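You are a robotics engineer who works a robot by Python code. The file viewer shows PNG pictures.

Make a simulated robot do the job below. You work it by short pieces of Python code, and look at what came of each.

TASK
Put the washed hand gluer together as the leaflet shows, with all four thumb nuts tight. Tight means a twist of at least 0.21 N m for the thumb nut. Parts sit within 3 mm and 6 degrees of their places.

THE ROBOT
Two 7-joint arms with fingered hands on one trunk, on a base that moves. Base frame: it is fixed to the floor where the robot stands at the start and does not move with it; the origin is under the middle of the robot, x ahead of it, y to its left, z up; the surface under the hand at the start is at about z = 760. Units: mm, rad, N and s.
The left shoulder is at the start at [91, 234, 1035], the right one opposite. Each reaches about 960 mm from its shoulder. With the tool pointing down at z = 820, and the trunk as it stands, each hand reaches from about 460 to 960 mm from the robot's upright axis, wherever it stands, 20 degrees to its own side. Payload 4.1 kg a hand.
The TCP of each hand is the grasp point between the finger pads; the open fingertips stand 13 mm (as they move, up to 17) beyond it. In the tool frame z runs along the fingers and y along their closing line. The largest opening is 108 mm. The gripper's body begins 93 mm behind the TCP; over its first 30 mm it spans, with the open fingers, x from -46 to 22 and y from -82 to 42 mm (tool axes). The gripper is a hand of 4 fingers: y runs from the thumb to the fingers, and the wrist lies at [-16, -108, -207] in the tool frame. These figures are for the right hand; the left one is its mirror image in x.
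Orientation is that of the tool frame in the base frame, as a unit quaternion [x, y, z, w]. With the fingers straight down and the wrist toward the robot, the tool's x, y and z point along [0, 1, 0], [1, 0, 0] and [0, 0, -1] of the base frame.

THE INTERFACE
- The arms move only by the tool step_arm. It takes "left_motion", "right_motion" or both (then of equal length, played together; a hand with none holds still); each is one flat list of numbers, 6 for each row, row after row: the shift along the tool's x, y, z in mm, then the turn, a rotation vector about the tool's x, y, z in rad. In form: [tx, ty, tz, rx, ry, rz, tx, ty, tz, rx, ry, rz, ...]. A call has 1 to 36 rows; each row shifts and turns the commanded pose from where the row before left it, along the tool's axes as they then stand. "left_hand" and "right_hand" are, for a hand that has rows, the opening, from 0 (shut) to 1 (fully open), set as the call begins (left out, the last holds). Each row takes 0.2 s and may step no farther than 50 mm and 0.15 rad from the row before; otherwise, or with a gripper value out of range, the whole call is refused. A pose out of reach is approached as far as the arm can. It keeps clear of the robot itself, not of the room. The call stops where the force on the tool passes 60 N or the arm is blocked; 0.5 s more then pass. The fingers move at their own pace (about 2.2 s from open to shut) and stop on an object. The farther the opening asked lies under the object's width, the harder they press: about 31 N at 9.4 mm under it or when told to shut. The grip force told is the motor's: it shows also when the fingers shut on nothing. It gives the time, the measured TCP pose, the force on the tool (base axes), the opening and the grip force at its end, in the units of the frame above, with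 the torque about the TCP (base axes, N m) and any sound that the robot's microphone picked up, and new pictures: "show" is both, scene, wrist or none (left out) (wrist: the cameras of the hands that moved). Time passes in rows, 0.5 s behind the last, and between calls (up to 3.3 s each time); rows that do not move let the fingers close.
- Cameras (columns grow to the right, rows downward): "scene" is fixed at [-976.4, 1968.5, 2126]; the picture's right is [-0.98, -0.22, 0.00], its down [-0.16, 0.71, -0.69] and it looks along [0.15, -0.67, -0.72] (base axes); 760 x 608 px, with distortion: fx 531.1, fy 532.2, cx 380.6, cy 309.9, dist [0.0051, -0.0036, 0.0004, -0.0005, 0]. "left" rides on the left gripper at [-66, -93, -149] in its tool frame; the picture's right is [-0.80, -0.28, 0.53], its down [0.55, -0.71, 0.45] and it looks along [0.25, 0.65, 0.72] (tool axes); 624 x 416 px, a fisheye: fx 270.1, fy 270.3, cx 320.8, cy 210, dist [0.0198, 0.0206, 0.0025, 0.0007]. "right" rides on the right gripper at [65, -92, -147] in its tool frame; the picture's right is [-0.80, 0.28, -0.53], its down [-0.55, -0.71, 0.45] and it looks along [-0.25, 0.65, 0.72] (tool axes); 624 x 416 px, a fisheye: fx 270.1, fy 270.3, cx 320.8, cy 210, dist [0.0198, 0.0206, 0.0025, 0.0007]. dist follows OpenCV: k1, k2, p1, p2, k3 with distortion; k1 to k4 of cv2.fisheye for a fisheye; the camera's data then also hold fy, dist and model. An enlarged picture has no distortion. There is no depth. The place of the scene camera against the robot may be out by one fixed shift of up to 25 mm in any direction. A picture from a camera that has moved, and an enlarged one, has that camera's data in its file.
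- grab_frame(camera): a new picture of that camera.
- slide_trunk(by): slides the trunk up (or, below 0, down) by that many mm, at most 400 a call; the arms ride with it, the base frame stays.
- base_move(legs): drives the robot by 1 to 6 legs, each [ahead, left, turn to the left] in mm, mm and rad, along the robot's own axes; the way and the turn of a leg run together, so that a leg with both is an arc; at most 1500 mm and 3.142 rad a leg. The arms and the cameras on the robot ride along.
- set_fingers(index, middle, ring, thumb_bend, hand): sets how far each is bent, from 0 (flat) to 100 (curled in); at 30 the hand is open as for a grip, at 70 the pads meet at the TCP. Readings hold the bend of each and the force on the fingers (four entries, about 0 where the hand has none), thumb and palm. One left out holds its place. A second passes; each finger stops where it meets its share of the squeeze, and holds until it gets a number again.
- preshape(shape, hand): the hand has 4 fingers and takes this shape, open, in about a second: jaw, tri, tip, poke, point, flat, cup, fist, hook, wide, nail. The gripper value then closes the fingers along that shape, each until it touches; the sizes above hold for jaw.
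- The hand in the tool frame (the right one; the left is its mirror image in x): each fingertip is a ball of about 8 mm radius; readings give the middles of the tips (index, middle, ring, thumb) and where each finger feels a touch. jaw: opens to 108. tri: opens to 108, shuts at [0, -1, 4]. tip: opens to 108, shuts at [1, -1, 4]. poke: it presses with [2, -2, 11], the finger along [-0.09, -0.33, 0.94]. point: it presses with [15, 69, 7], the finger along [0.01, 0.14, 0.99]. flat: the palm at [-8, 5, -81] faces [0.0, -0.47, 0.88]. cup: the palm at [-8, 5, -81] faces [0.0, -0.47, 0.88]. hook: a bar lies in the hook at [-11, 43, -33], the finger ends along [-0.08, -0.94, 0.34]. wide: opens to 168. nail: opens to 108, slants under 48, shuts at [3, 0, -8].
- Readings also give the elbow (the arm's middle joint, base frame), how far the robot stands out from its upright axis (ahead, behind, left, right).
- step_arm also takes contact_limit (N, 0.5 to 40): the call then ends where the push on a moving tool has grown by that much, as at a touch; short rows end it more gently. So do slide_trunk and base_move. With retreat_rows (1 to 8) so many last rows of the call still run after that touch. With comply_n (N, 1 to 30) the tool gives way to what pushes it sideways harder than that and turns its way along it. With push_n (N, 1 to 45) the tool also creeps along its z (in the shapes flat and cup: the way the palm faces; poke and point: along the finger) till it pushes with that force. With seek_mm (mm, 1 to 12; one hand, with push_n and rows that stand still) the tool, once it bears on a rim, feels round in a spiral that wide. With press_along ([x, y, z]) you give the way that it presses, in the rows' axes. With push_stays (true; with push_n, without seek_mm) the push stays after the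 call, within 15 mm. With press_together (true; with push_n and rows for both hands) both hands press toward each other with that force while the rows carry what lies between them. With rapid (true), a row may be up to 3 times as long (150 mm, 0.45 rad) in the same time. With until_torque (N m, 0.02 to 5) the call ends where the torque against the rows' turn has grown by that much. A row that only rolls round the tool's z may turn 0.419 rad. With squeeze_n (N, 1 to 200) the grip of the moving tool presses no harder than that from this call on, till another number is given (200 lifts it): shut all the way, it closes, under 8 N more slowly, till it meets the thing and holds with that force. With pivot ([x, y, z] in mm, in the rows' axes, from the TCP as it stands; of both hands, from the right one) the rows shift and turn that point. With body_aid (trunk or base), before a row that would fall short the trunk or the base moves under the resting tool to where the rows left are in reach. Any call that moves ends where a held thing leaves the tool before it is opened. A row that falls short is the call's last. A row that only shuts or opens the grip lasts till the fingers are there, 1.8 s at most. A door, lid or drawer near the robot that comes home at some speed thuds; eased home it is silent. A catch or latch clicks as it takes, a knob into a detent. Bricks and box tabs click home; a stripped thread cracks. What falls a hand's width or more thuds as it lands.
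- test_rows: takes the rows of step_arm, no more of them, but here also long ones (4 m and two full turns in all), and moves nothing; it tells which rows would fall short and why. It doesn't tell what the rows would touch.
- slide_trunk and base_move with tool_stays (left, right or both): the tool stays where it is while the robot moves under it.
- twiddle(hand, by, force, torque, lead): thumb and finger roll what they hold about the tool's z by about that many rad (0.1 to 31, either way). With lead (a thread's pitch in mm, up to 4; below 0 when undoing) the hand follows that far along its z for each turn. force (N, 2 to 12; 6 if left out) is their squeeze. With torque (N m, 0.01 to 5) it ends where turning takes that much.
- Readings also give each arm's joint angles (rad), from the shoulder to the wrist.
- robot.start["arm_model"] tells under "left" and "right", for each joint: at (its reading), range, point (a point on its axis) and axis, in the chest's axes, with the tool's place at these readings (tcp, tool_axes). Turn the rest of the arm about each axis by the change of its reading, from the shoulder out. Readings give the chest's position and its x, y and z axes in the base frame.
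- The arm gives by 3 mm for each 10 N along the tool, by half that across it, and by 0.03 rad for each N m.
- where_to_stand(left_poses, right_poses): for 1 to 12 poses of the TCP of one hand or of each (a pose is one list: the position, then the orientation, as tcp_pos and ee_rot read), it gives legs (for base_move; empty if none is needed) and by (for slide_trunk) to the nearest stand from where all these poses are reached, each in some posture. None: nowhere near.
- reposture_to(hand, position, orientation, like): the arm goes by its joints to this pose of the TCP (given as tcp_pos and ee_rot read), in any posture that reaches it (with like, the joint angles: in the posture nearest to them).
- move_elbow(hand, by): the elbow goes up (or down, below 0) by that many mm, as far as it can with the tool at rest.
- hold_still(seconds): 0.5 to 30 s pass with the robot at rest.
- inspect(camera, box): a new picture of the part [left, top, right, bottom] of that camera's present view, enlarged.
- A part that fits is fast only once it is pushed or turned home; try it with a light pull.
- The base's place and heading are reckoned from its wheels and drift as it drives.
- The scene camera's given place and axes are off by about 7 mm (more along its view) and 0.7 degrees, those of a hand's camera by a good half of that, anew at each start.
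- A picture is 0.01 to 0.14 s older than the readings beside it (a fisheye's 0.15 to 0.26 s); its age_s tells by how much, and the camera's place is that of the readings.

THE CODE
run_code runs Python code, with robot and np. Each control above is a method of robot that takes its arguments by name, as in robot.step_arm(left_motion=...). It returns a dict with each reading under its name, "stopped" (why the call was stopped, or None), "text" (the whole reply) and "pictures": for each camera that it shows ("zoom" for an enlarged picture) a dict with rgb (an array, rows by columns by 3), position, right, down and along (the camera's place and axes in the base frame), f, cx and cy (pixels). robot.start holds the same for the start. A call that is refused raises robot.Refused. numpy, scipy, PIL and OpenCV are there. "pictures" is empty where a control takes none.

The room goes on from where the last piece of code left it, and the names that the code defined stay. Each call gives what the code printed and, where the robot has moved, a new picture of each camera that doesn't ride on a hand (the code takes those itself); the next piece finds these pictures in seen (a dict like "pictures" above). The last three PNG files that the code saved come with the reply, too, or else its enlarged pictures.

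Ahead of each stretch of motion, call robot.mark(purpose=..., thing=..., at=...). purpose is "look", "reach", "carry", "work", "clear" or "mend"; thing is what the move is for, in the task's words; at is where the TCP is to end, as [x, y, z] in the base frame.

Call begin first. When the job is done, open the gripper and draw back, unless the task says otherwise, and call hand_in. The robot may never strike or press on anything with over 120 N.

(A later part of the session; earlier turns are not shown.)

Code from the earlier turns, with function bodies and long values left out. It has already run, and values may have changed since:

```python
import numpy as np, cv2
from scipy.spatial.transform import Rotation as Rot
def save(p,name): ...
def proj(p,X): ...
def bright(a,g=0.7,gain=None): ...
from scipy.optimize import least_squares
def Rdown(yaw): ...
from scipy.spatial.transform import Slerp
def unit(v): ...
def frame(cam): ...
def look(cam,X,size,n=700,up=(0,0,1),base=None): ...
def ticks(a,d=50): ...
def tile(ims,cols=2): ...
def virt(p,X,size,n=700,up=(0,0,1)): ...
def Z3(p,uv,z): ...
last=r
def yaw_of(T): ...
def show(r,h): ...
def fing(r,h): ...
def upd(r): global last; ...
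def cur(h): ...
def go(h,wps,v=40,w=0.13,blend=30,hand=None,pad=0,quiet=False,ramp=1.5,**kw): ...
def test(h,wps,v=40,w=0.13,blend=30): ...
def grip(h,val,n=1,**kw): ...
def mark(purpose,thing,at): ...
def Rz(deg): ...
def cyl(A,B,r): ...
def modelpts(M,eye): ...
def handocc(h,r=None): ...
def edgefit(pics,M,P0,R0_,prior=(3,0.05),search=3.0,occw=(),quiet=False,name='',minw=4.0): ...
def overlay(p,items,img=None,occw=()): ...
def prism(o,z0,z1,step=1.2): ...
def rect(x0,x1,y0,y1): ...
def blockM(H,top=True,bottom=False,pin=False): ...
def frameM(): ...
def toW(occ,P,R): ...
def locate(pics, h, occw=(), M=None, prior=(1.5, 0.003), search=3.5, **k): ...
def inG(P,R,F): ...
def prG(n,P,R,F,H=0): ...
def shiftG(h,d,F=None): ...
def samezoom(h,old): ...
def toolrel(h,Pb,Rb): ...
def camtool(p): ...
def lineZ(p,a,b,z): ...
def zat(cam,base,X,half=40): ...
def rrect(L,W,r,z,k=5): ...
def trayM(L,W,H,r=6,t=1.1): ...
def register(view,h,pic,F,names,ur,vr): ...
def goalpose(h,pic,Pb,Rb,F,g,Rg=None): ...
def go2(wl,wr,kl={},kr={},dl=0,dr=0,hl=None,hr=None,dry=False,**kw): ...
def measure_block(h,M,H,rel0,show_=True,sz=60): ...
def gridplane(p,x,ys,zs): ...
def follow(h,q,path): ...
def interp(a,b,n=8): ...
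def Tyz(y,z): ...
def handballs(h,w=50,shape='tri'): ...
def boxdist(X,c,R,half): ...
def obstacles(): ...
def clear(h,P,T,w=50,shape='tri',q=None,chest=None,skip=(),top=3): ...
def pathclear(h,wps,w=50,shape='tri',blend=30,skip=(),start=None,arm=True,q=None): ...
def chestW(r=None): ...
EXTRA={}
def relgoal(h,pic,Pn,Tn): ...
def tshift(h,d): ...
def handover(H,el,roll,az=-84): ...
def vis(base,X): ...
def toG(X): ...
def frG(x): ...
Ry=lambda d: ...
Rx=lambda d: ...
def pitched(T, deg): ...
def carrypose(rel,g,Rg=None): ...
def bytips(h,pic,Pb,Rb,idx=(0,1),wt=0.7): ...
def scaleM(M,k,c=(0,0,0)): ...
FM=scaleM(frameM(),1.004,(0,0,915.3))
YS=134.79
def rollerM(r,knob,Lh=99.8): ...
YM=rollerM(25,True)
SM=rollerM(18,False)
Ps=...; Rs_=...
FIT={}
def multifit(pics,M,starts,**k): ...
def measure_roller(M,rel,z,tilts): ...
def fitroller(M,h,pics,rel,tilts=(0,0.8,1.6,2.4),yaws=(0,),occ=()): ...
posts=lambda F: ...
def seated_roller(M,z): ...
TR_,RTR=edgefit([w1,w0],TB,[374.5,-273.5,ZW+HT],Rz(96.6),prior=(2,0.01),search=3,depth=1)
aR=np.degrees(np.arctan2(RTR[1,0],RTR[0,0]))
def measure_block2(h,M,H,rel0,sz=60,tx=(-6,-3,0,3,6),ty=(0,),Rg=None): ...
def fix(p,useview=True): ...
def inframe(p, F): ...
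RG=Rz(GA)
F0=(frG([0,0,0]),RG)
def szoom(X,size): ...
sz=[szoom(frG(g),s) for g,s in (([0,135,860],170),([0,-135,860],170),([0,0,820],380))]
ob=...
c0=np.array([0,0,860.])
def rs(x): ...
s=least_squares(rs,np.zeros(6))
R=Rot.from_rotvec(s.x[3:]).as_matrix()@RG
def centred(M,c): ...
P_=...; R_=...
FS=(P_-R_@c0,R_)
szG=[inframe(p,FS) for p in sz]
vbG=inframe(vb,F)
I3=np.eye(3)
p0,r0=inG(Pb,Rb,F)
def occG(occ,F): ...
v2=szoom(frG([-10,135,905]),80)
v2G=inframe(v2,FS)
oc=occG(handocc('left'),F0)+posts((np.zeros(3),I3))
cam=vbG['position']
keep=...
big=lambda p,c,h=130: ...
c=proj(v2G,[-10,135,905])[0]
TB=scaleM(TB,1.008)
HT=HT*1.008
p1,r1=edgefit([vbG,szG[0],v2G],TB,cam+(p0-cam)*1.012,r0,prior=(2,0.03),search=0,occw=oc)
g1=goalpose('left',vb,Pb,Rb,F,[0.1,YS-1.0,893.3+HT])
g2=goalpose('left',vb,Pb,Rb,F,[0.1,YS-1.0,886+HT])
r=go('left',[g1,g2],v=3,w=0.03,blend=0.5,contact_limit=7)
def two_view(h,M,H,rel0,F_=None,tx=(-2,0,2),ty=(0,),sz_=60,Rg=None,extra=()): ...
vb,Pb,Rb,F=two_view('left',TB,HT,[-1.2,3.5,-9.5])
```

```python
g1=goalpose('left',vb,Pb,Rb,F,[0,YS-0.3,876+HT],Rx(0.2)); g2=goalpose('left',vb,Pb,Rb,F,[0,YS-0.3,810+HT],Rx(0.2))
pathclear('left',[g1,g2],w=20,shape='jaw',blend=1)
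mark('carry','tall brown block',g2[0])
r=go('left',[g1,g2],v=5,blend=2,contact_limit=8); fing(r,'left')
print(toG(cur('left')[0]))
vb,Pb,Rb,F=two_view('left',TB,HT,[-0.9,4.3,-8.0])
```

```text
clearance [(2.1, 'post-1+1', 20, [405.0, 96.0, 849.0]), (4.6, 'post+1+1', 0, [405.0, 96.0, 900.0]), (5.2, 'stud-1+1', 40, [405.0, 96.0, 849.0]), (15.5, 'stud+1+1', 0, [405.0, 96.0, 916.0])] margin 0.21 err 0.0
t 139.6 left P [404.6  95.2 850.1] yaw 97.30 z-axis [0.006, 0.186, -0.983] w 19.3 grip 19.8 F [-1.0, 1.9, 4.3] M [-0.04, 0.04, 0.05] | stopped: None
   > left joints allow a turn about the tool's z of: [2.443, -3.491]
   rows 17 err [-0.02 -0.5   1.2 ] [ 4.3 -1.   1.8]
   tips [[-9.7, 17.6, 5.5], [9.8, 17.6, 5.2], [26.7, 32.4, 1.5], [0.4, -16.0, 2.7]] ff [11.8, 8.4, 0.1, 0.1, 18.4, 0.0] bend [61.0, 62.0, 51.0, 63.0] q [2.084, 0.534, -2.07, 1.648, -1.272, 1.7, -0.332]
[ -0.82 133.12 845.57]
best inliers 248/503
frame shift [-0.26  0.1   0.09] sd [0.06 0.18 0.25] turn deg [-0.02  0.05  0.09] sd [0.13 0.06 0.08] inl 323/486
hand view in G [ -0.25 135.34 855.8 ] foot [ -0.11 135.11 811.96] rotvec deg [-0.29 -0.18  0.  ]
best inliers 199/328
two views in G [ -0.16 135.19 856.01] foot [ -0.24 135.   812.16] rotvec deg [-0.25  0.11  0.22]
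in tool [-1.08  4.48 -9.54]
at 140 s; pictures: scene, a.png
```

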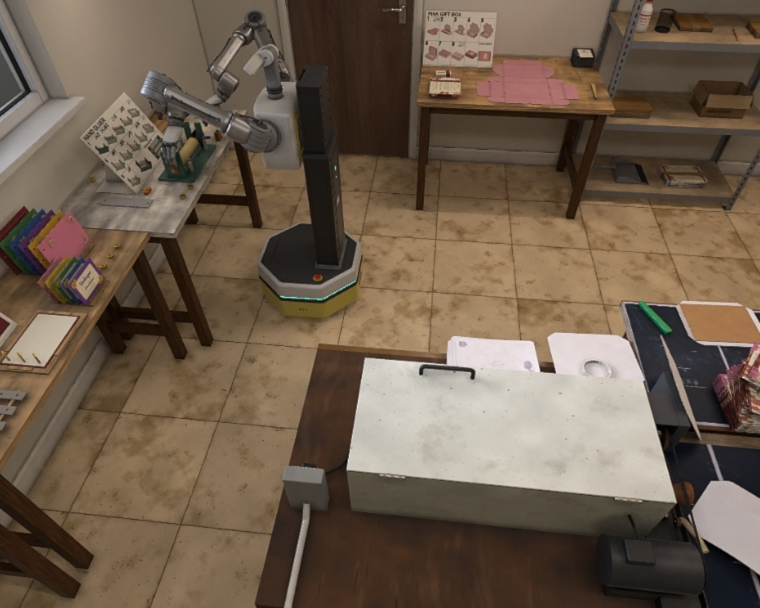

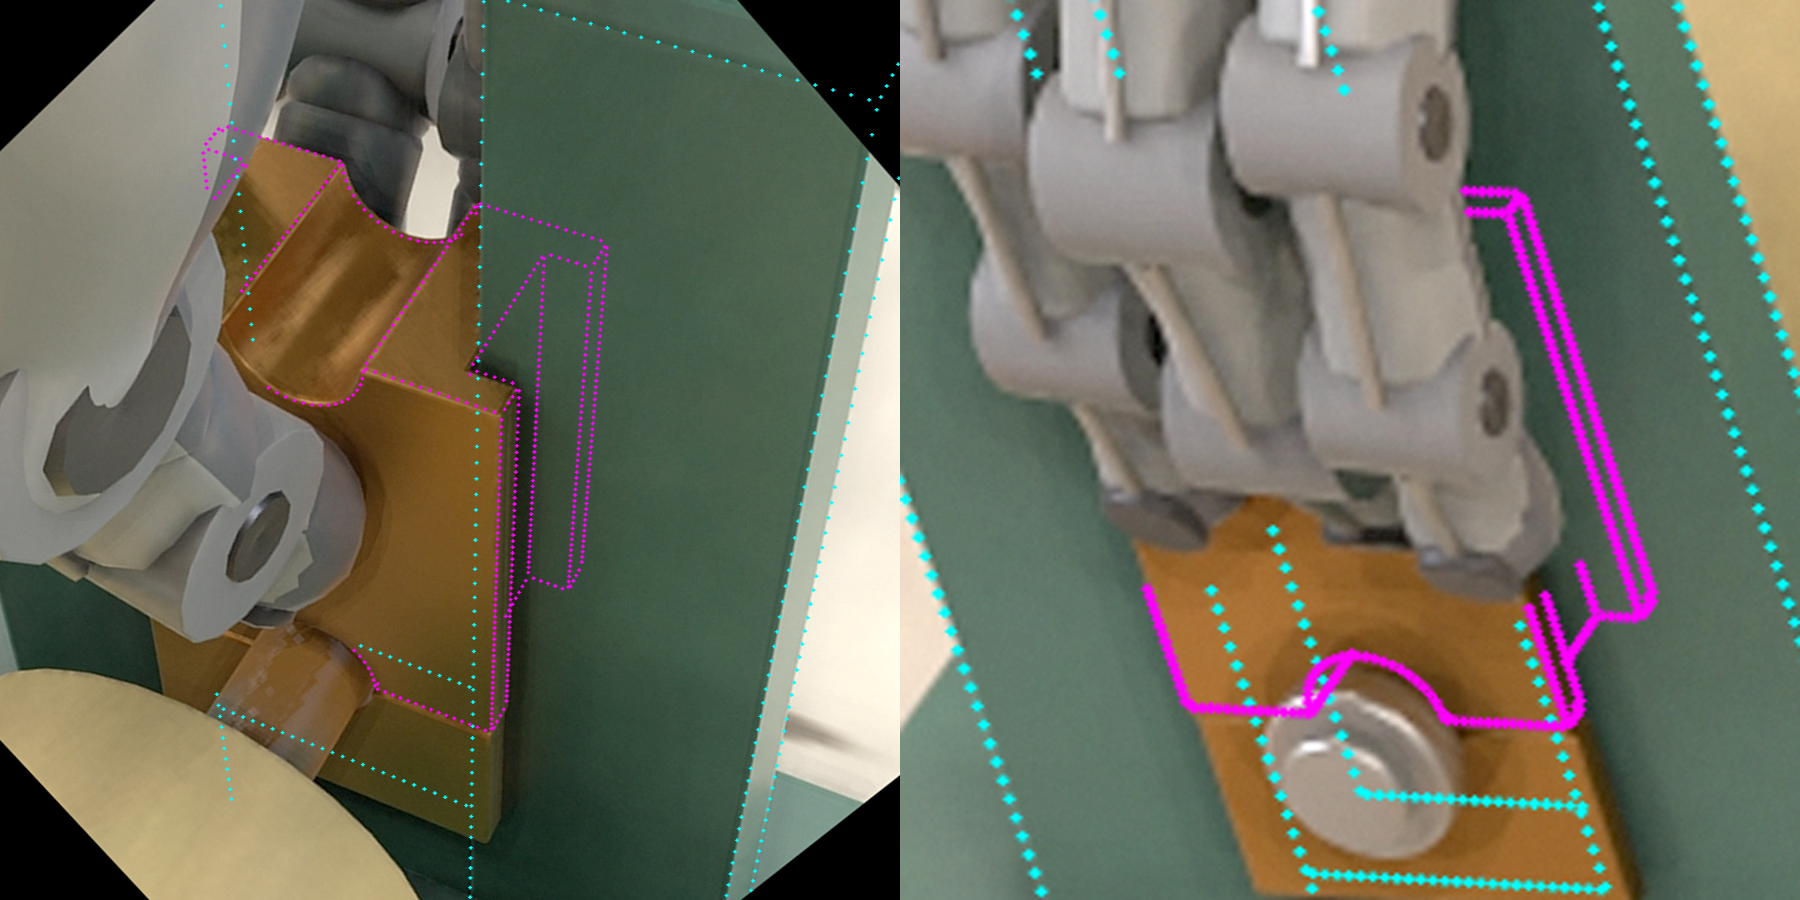

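```python
vr=look('right',TR_-[0,0,20],85,900)
Pt,Rt=multifit(vr,TB,[(TR_,Rz(aR+d)) for d in (-2,0,2)],prior=(2,[0.002,0.002,0.04]),search=3,depth=2,occw=handocc('right'))
Pc,Tc=camtool(vr); print(Pt,np.degrees(np.arctan2(Rt[1,0],Rt[0,0])),'tool',Pc,yaw_of(Tc),Tc[:,2],cur('right')[0])
sG=inframe(szoom(TR_-[0,0,20],120),FS)
pt,rt=edgefit(sG,TB,toG(Pt),RG.T@Rt,prior=(2,[0.002,0.002,0.04]),search=4); print(frG(pt),toG(Pt),pt)
save(tile([overlay(vr,[(TB,Pt,Rt)]),cv2.resize(overlay(sG,[(TB,toG(Pt),RG.T@Rt)])[:,76:683],(900,900))]),'a.png')
```

```text
best inliers 423/629
[ 372.72 -275.59  801.96] 96.00041178191705 tool [ 372.62 -275.31  844.24] 6.3005309164087775 [ 0.03  0.01 -1.  ] [ 372.2 -276.7  844. ]
 shift [-0.31 -1.51  1.86] sd [0.71 1.51 0.85] turn deg [0.05 0.05 0.99] sd [0.1  0.09 0.13] inl 287/640
[ 372.57 -277.12  803.82] [ -72.13 -232.14  797.43] [ -72.45 -233.65  799.29]
at 140 s; pictures: a.png
```

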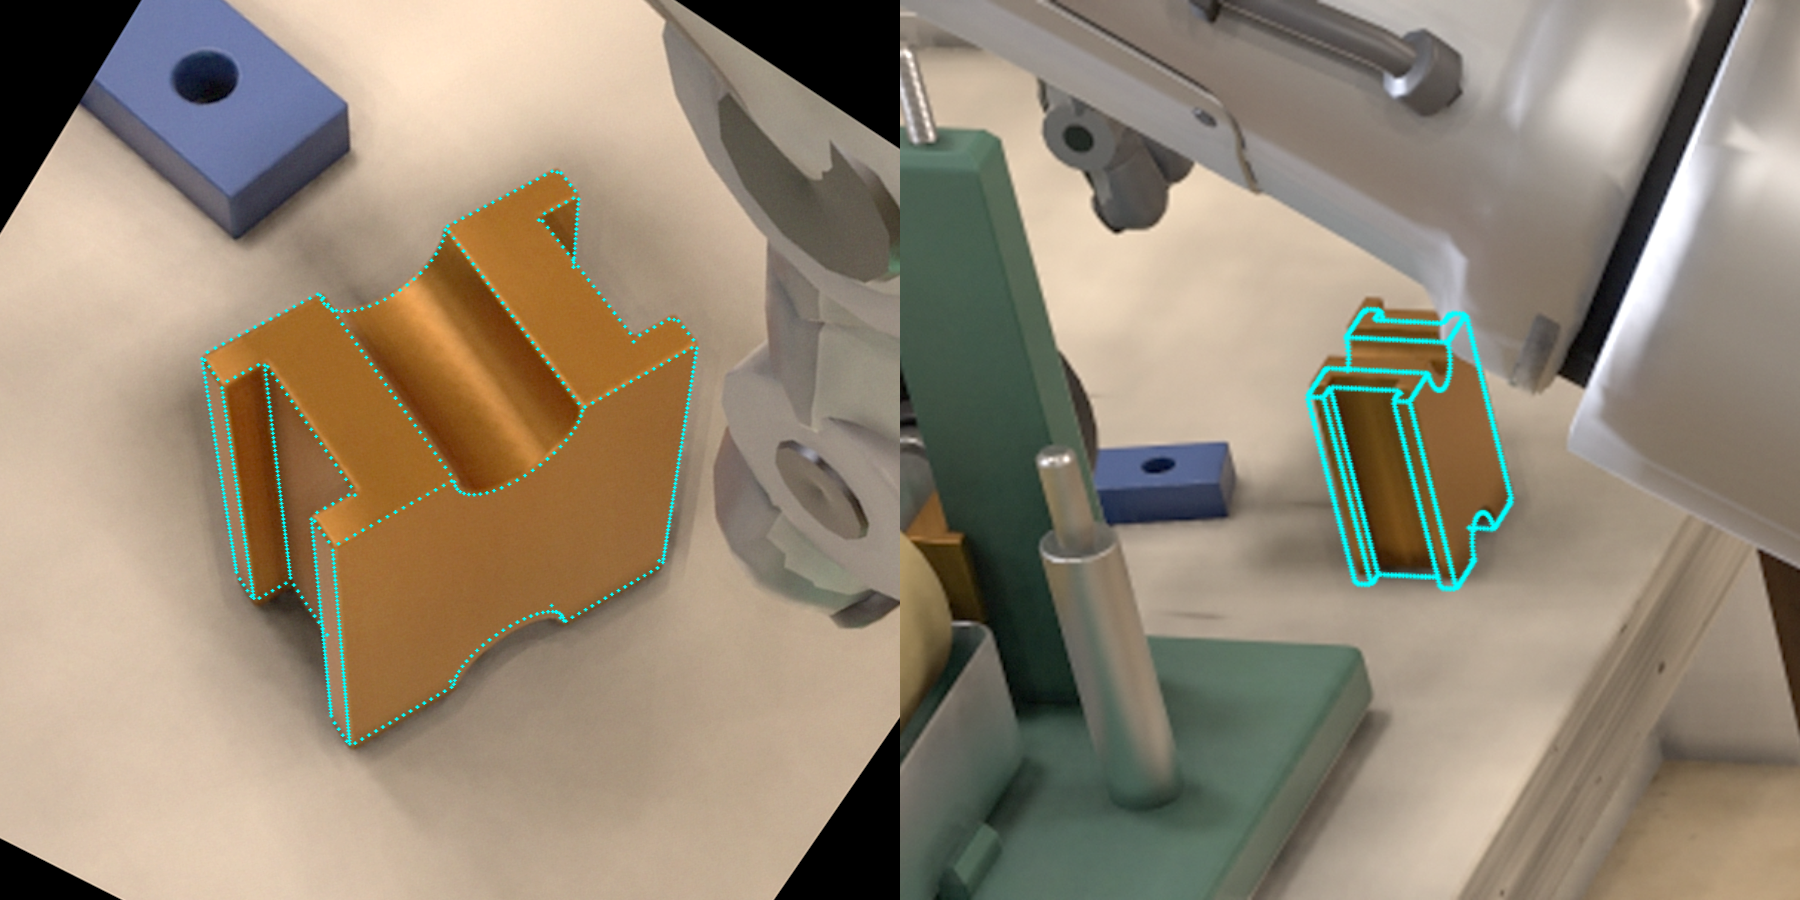

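```python
for o in YM['occ']: print(o)
print()
for o in SM['occ']: print(o)
print(Ps,Rs_,EXTRA.keys())
```

```text
('c', array([  0. , -99.8,   0. ]), array([ 0. , 99.8,  0. ]), 25)
('c', array([ 0. , 99.8,  0. ]), array([  0. , 148.4,   0. ]), 6)
('c', array([  0. , 148.4,   0. ]), array([  0. , 154.2,   0. ]), 8.8)
('c', array([  0. , -99.8,   0. ]), array([   0. , -148.4,    0. ]), 6)
('c', array([   0. , -148.4,    0. ]), array([   0. , -154.2,    0. ]), 8.8)
('c', array([   0., -156.,    0.]), array([   0. , -163.5,    0. ]), 11.5)
('c', array([   0. , -163.5,    0. ]), array([   0., -179.,    0.]), 29)

('c', array([  0. , -99.8,   0. ]), array([ 0. , 99.8,  0. ]), 18)
('c', array([ 0. , 99.8,  0. ]), array([  0. , 148.4,   0. ]), 6)
('c', array([  0. , 148.4,   0. ]), array([  0. , 154.2,   0. ]), 8.8)
('c', array([  0. , -99.8,   0. ]), array([   0. , -148.4,    0. ]), 6)
('c', array([   0. , -148.4,    0. ]), array([   0. , -154.2,    0. ]), 8.8)
[ 808.03 -331.39  799.84] [[ 0.99 -0.11  0.  ]
 [ 0.11  0.99 -0.  ]
 [ 0.    0.    1.  ]] dict_keys([])
at 140 s; pictures: none, as the robot has not moved
```

```python
Tt=pitched(Rdown(6.0),2); Pg=np.array([372.2,-275.3,805.3-10.3])-Tt[:,0]*0.3
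gr=relgoal('right',vr,Pg,Tt); print(gr[0])
P,T=cur('left')
wl=[(P+[0,0,112],T),(frG([10,250,1000]),Rdown(70))]
pathclear('left',wl,w=35,shape='jaw',blend=18)
mark('reach','tall brown block',gr[0])
r=go2(wl,[gr],kl=dict(v=32,blend=18),kr=dict(v=9),dl=3,hl=0.32,hr=0.42)
fing(r,'right')
vr2=look('right',TR_-[0,0,18],85,900); Pc,Tc=camtool(vr2)
Pt,Rt=multifit(vr2,TB,[(TR_,Rz(aR))],prior=(2,[0.002,0.002,0.04]),search=3,depth=2,occw=handocc('right')); print('in tool',Tc.T@(Pt-Pc),Pt)
sG=inframe(szoom(TR_-[0,0,10],120),FS)
save(tile([overlay(vr2,[(TB,Pt,Rt)],occw=handocc('right')),cv2.resize(bright(sG)[:,76:683],(900,900))]),'a.png')
```

```text
[ 371.69 -276.89  794.76]
clearance [(6.3, 'stud-1+1', 40, [405.0, 95.0, 850.0]), (9.0, 'post-1+1', 20, [405.0, 95.0, 850.0]), (10.9, 'post+1+1', 0, [405.0, 95.0, 850.0]), (19.0, 'stud+1+1', 9, [405.0, 95.0, 850.0])] margin 0.20 err 0.0
t 142.5 left P [ 402.1  212.9 1002.4] yaw 69.49 z-axis [0.002, -0.002, -1.0] w 36.1 grip 0.0 F [0.2, -0.4, 0.2] M [0.01, -0.03, -0.01] | stopped: None
   > left joints allow a turn about the tool's z of: [1.571, -4.538]
   > right joints allow a turn about the tool's z of: [5.236, -0.698]
   rows 12 err [-0.77  0.33 -2.13] [-2.3 -1.6 -8.9]
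t 142.5 right P [ 373.1 -278.   794.6] yaw 6.00 z-axis [0.038, 0.001, -0.999] w 44.4 grip 0.1 F [-0.4, -0.1, 0.9] M [0.01, -0.01, -0.01] | stopped: None
   > left joints allow a turn about the tool's z of: [1.571, -4.538]
   > right joints allow a turn about the tool's z of: [5.236, -0.698]
   rows 12 err [ 1.41 -1.11 -0.16] [-5.1 -6.  -0.5]
   tips [[9.2, 29.3, 4.4], [-10.3, 29.5, 4.4], [-27.5, 31.3, -0.4], [-3.0, -31.5, 2.5]] ff [0.0, 0.0, 0.1, 0.0, 0.0, 0.0] bend [54.0, 53.0, 53.0, 53.0] q [1.794, 1.389, -1.861, 2.473, -2.274, 1.114, -1.44]
best inliers 274/472
in tool [ 0.29 -0.75 -9.24] [ 370.09 -276.75  804.91]
at 143 s; pictures: scene, a.png
```

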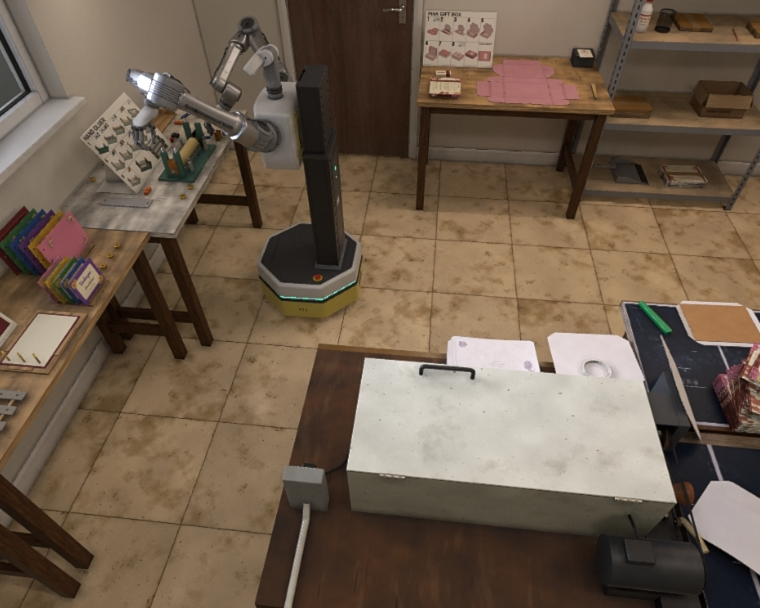

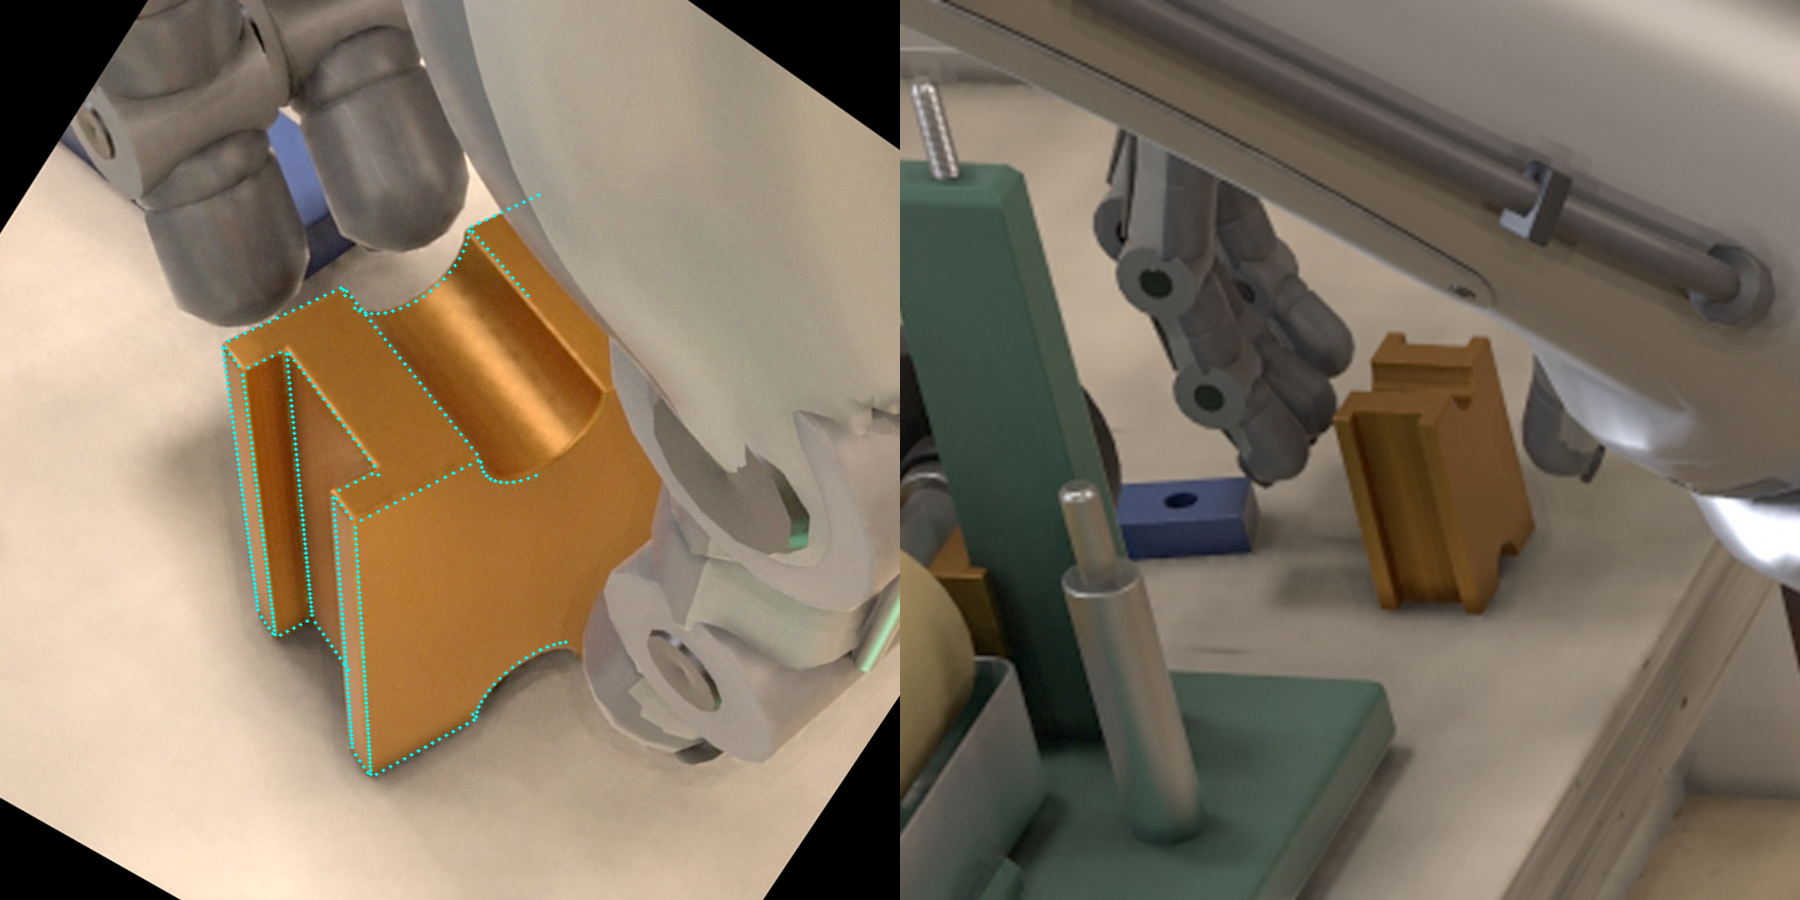

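```python
r=grip('right',0,n=1,squeeze_n=20)
if r['right_finger_force']<15 and not r['stopped']: r=grip('right',0,n=2)
r=upd(robot.set_fingers(ring=30,hand='right')); show(r,'right'); fing(r,'right')
vr2=look('right',TR_-[0,0,18],85,900); Pc,Tc=camtool(vr2)
Pt,Rt=multifit(vr2,TB,[(TR_,Rz(aR)@Rx(t)) for t in (-4,0,4)],prior=(2,0.04),search=3,depth=2,occw=handocc('right')); print('in tool',Tc.T@(Pt-Pc),Pt,Rot.from_matrix(Rz(aR).T@Rt).as_rotvec(degrees=True))
sG=inframe(szoom(TR_-[0,0,10],120),FS)
save(tile([overlay(vr2,[(TB,Pt,Rt)],occw=handocc('right')),cv2.resize(bright(sG)[:,76:683],(900,900))]),'a.png')
```

```text
t 144.4 right P [ 372.8 -277.9  794.6] yaw 6.00 z-axis [0.038, 0.001, -0.999] w 17.3 grip 20.0 F [-0.3, 0.1, -0.2] M [0.03, -0.03, 0.02] | stopped: None
   > right joints allow a turn about the tool's z of: [5.236, -0.698]
   tips [[8.6, 14.9, 4.3], [-8.6, 15.9, 3.9], [-27.3, 10.5, 0.0], [0.1, -17.5, 1.6]] ff [10.6, 6.7, 0.0, 0.0, 17.4, 0.0] bend [65.0, 64.0, 69.0, 62.0] q [1.794, 1.389, -1.861, 2.473, -2.274, 1.115, -1.44]
t 145.5 right P [ 372.8 -277.8  794.6] yaw 6.00 z-axis [0.038, 0.001, -0.999] w 19.5 grip 16.6 F [-0.2, -0.9, 0.2] M [0.01, -0.03, 0.0] | stopped: None
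   tips [[8.6, 14.9, 4.3], [-8.6, 15.9, 3.9], [-26.9, 39.8, 3.7], [-0.4, -18.2, 3.1]] ff [10.1, 6.6, 0.0, 0.0, 17.0, 0.1] bend [65.0, 64.0, 45.0, 62.0] q [1.794, 1.389, -1.861, 2.473, -2.274, 1.115, -1.44]
best inliers 279/468
in tool [ 1.1  -0.73 -9.52] [ 369.78 -275.77  805.15] [ 0.68 -0.01  1.65]
at 146 s; pictures: scene, a.png
```

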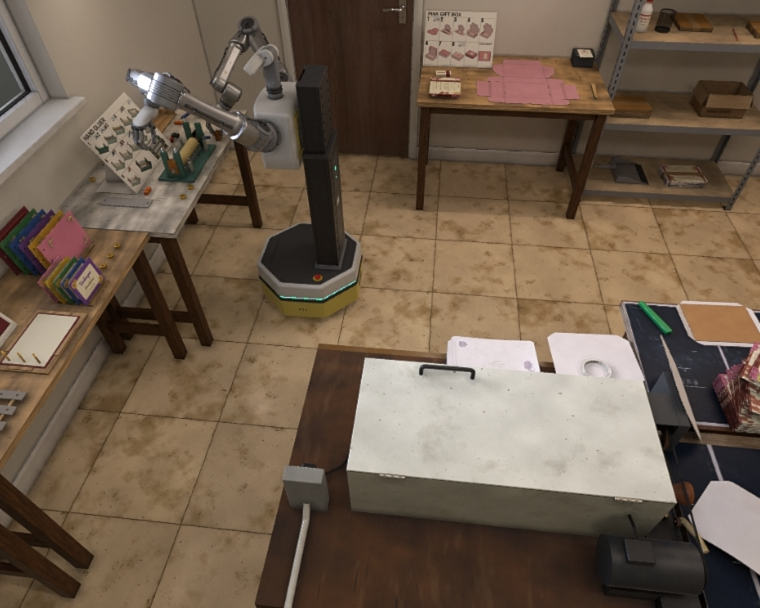

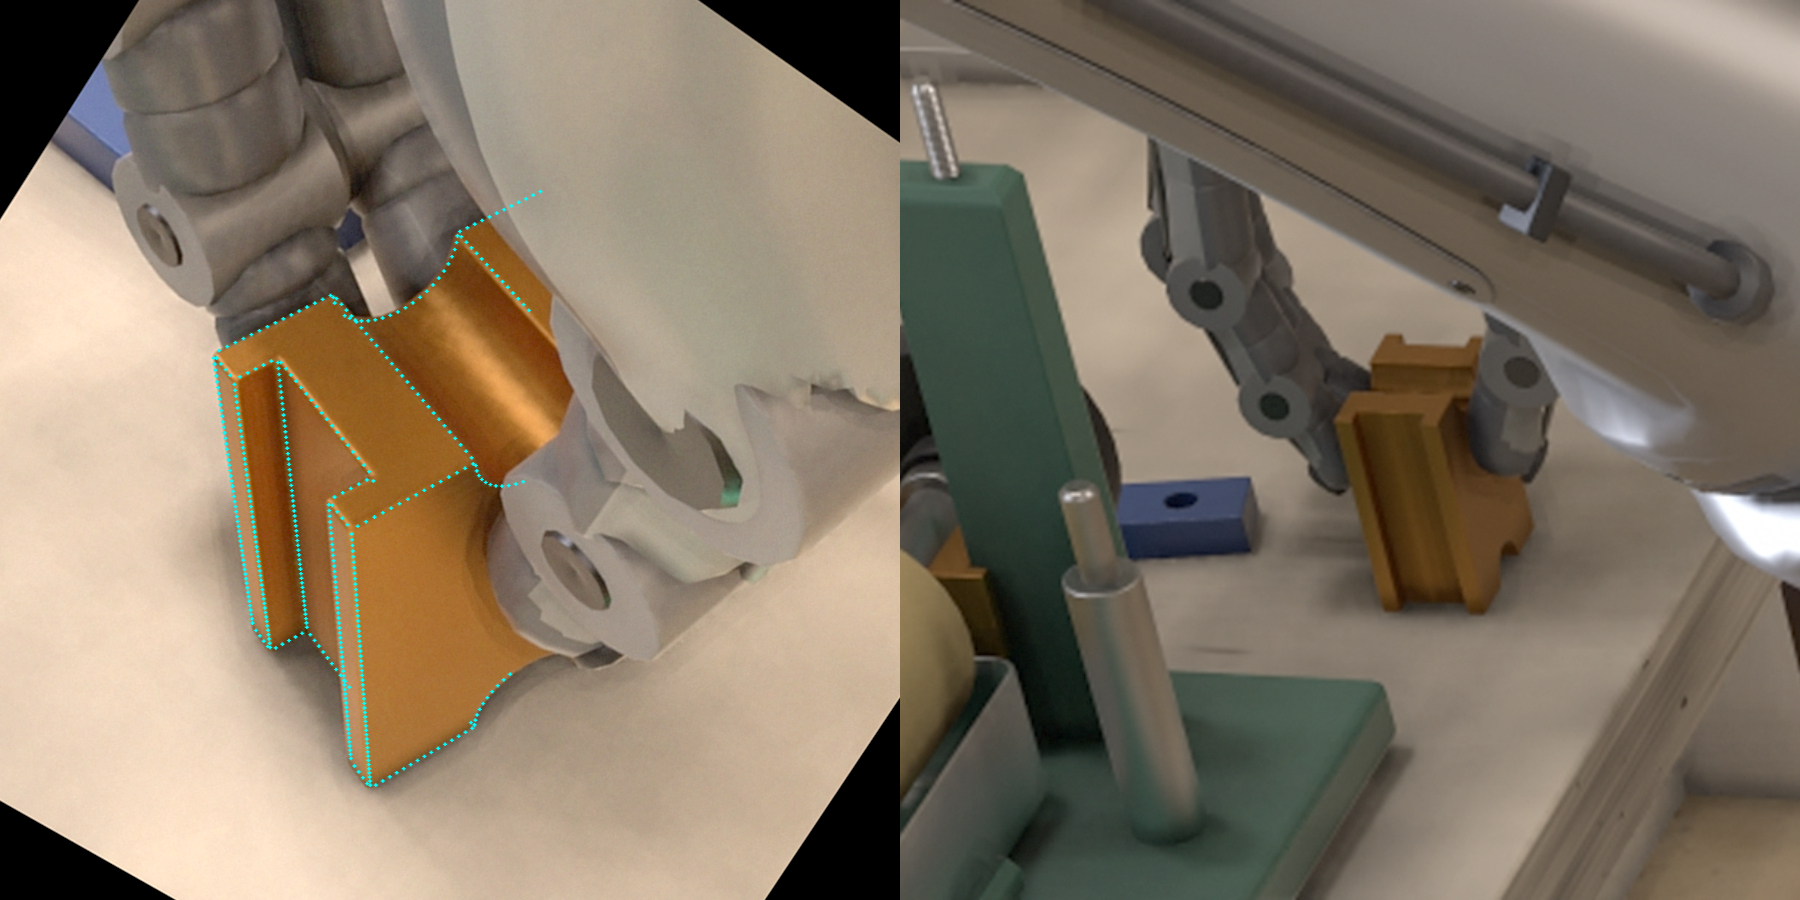

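```python
rel=(Tc.T@(Pt-Pc),Tc.T@Rt); print(rel[1])
P,T=cur('right')
gA=carrypose(rel,[0,-YS,901.5+HT]); print(yaw_of(gA[1]))
Tm=Slerp([0,1],Rot.from_matrix([T,gA[1]]))([0.12,0.62]).as_matrix()
wr=[(P+[0,0,60],Tm[0]),(frG([-35,-205,968]),Tm[1]),(gA[0]+[0,0,30],gA[1]),gA]
pathclear('right',wr,w=20,shape='jaw',blend=[25,40,14]); test('right',wr,blend=[25,40,14])
```

```text
[[ 1.   -0.04 -0.  ]
 [-0.04 -1.    0.05]
 [-0.   -0.05 -1.  ]]
-85.88177686459768
clearance [(14.5, 'stud-1-1', 20, [433.0, -172.0, 940.0]), (19.4, 'table', 30, [373.0, -278.0, 795.0]), (22.3, 'stud+1-1', 0, [433.0, -172.0, 940.0]), (29.9, 'post-1-1', 30, [433.0, -172.0, 940.0])] margin 0.05 err 0.0
every row is in reach
right fingertips at the last pose, as now bent (base frame): [[443.0, -186.0, 937.0], [425.0, -188.0, 938.0], [409.0, -214.0, 939.0], [430.0, -154.0, 937.0]]
at 146 s; pictures: scene
```

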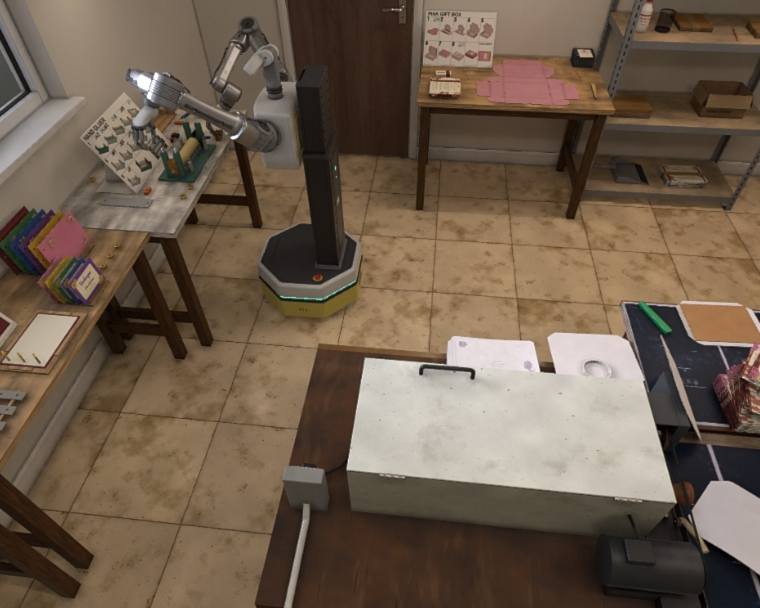

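```python
mark('carry','tall brown block',gA[0])
r=go('right',wr,v=28,blend=[25,40,14],pad=1); fing(r,'right')
vb,Pb,Rb,F=two_view('right',TB,HT,rel[0],tx=(-6,-3,0,3,6))
```

```text
t 147.4 right P [ 388.9 -262.9  911.3] yaw -26.35 z-axis [0.032, -0.01, -0.999] w 0.1 grip 0.1 F [0.1, -0.3, 0.5] M [0.05, 0.02, 0.01] | stopped: stopped in row 8 (right hand): the held thing left the tool; the commanded pose is now the measured one
   > right joints allow a turn about the tool's z of: [4.887, -1.222]
   > stopped in row 8 (right hand): the held thing left the tool; the commanded pose is now the measured one
   rows 17 err [-44.1  -90.56 -29.11] [  16.7    1.3 1039.4]
   tips [[7.9, 6.7, 1.7], [-9.9, 6.3, 1.6], [-27.8, 61.8, 0.8], [1.8, -2.5, -2.2]] ff [0.0, 0.1, 0.1, 0.0, 0.1, 0.1] bend [71.0, 71.0, 30.0, 79.0] q [2.051, 1.251, -1.749, 2.313, -1.794, 1.517, -1.124]
best inliers 28/280
frame shift [1.74 0.48 0.42] sd [0.69 0.18 1.3 ] turn deg [-0.03 -0.03 -0.08] sd [0.11 0.23 0.2 ] inl 41/142
hand view in G [ -54.38 -220.1   918.03] foot [ -54.36 -215.97  874.38] rotvec deg [ 5.41 -0.08  1.14]
best inliers 48/698
two views in G [ -54.67 -219.65  918.77] foot [ -54.08 -215.78  875.1 ] rotvec deg [ 5.05 -0.83  1.26]
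in tool [  1.97   1.98 -12.14]
at 147 s; pictures: scene, a.png
```

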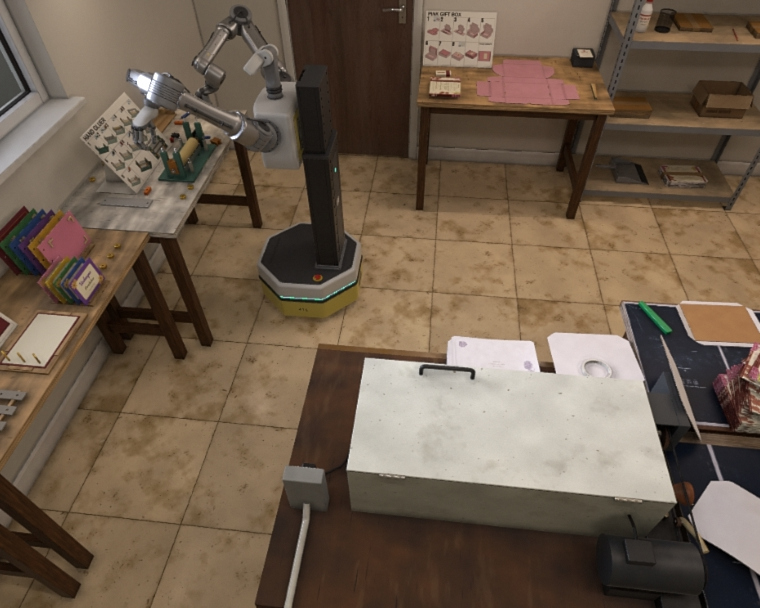

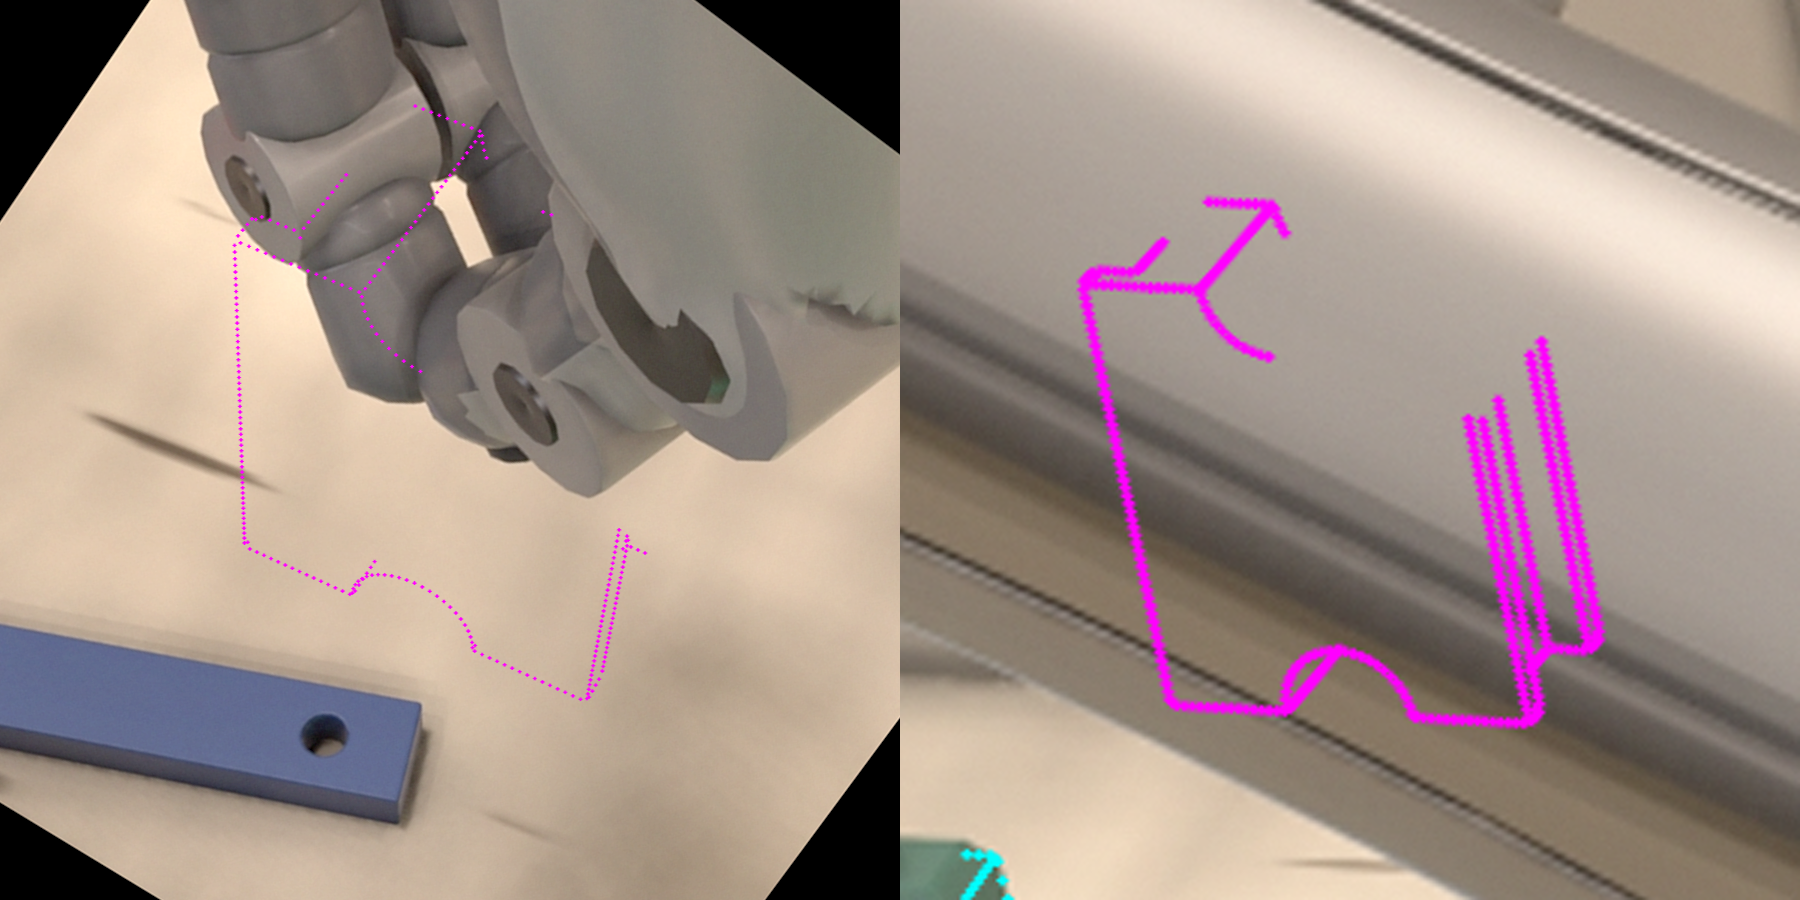

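```python
print(last['text'][-700:])
pr=frame('right'); save(cv2.resize(bright(pr),None,fx=1.6,fy=1.6,interpolation=cv2.INTER_CUBIC),'a.png')
save(tile([bright(szoom(TR_-[0,0,20],250)),bright(szoom(TR_-[0,0,400],1200))]),'b.png')
```

```text
0, 30.0, 79.0]
right_finger forces: [0.0, 0.1, 0.1, 0.0, 0.1, 0.1]
right_fingertips: [[7.9, 6.7, 1.7], [-9.9, 6.3, 1.6], [-27.8, 61.8, 0.8], [1.8, -2.5, -2.2]]
right_joint angles: [2.051, 1.251, -1.749, 2.313, -1.794, 1.517, -1.124]
right_elbow: [256.9, -532.4, 1240.7]
right joints allow a turn about the tool's z of: [4.887, -1.222]
trunk travel left (down, up): [-527.0, 413.0]
robot x, y, heading: [-109.8, -92.4, 0.118]
stands out: [586.0, 289.0, 501.0, 560.0]
chest position: [-107.3, -92.3, 1019.9]
chest axes: [[0.9936, 0.1132, -0.0033], [-0.1132, 0.9936, 0.0015], [0.0034, -0.0011, 1.0]]
stopped in row 8 (right hand): the held thing left the tool; the commanded pose is now the measured one
at 147 s; pictures: a.png, b.png
```

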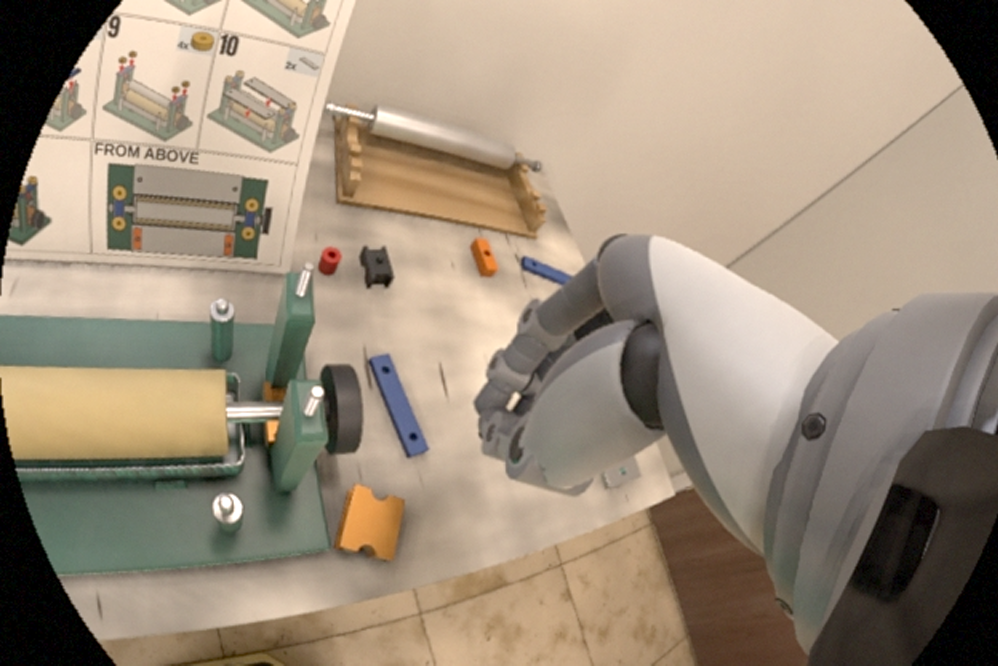

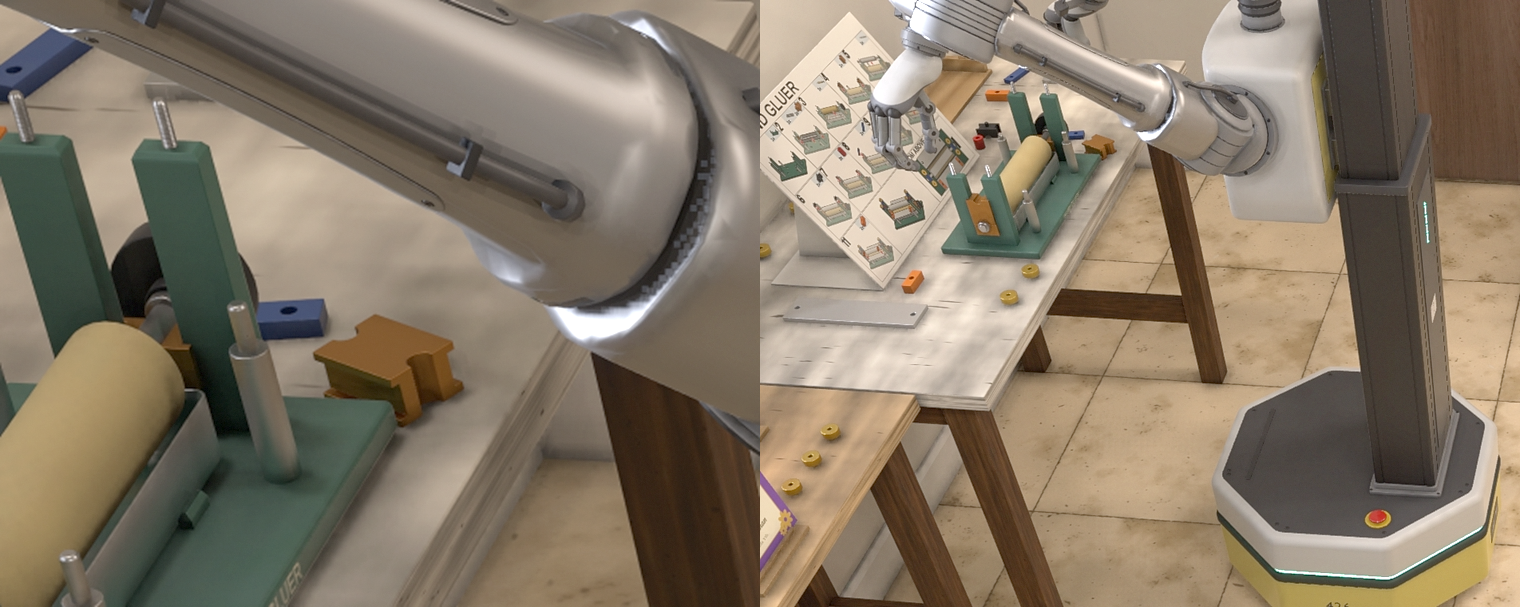

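```python
b=frame('right'); X0=Z3(b,(372/1.6,520/1.6),784); print(X0,toG(X0))
vr=look('right',X0-[0,0,8],110,900,base=b); sG=inframe(szoom(X0-[0,0,8],140),FS)
vw=look('right',frG([-20,-125,830]),180,900,base=b)
F=locate([vw,look('right',frG([-58,-95,820]),100,700,base=b)],'right',occw=toW(YM['occ'],frG([0,0,811]),RG))
vG=inframe(vr,F)
TBc=centred(TB,np.array([0,0,-HT/2]))
c=toG(X0)-[0,0,11.3]
pl_,rl_=multifit([vG],TBc,[(c,Rz(a+90)@Rx(90)) for a in (-10,-5,0,5,10)],prior=(2,[0.003,0.003,0.06]),search=5,depth=0)
print(pl_,rl_[:,2])
pl_,rl_=multifit([vG,sG],TBc,[(pl_+unit(pl_-vG['position'])*t,rl_) for t in (-3,-2,-1,0,1,2,3)],prior=(2,[0.003,0.003,0.06]),search=0)
print(pl_,rl_[:,2],np.degrees(np.arctan2(rl_[1,2],rl_[0,2])))
save(tile([ticks(overlay(vG,[(TBc,pl_,rl_)])),cv2.resize(overlay(sG,[(TBc,pl_,rl_)])[:,76:683],(900,900))]),'a.png')
for uv in ((0,640),(300,610),(500,560),(660,503)): print(toG(Z3(b,np.array(uv)/1.6,761.5)))
for uv in ((330,548),(100,570),(318,470)): print(toG(Z3(b,np.array(uv)/1.6,776.5)))
```

```text
[ 361.93 -236.53  784.  ] [ -78.69 -192.15  779.47]
frame shift [-1.32  2.93 -3.86] sd [0.3  0.1  0.52] turn deg [ 0.19 -0.12 -0.23] sd [0.06 0.14 0.09] inl 197/930
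best inliers 143/594
[ -81.94 -197.95  769.71] [ 0.98 -0.18 -0.  ]
best inliers 197/1237
[ -81.93 -197.91  770.05] [ 0.98 -0.19 -0.  ] -11.008614398243237
[-144.99   43.45  756.97]
[-132.02 -140.99  756.97]
[-120.6  -295.13  756.97]
[-108.96 -509.61  756.97]
[ -94.   -163.66  771.97]
[-103.49  -22.97  771.97]
[ -42.41 -161.1   771.97]
at 147 s; pictures: a.png
```

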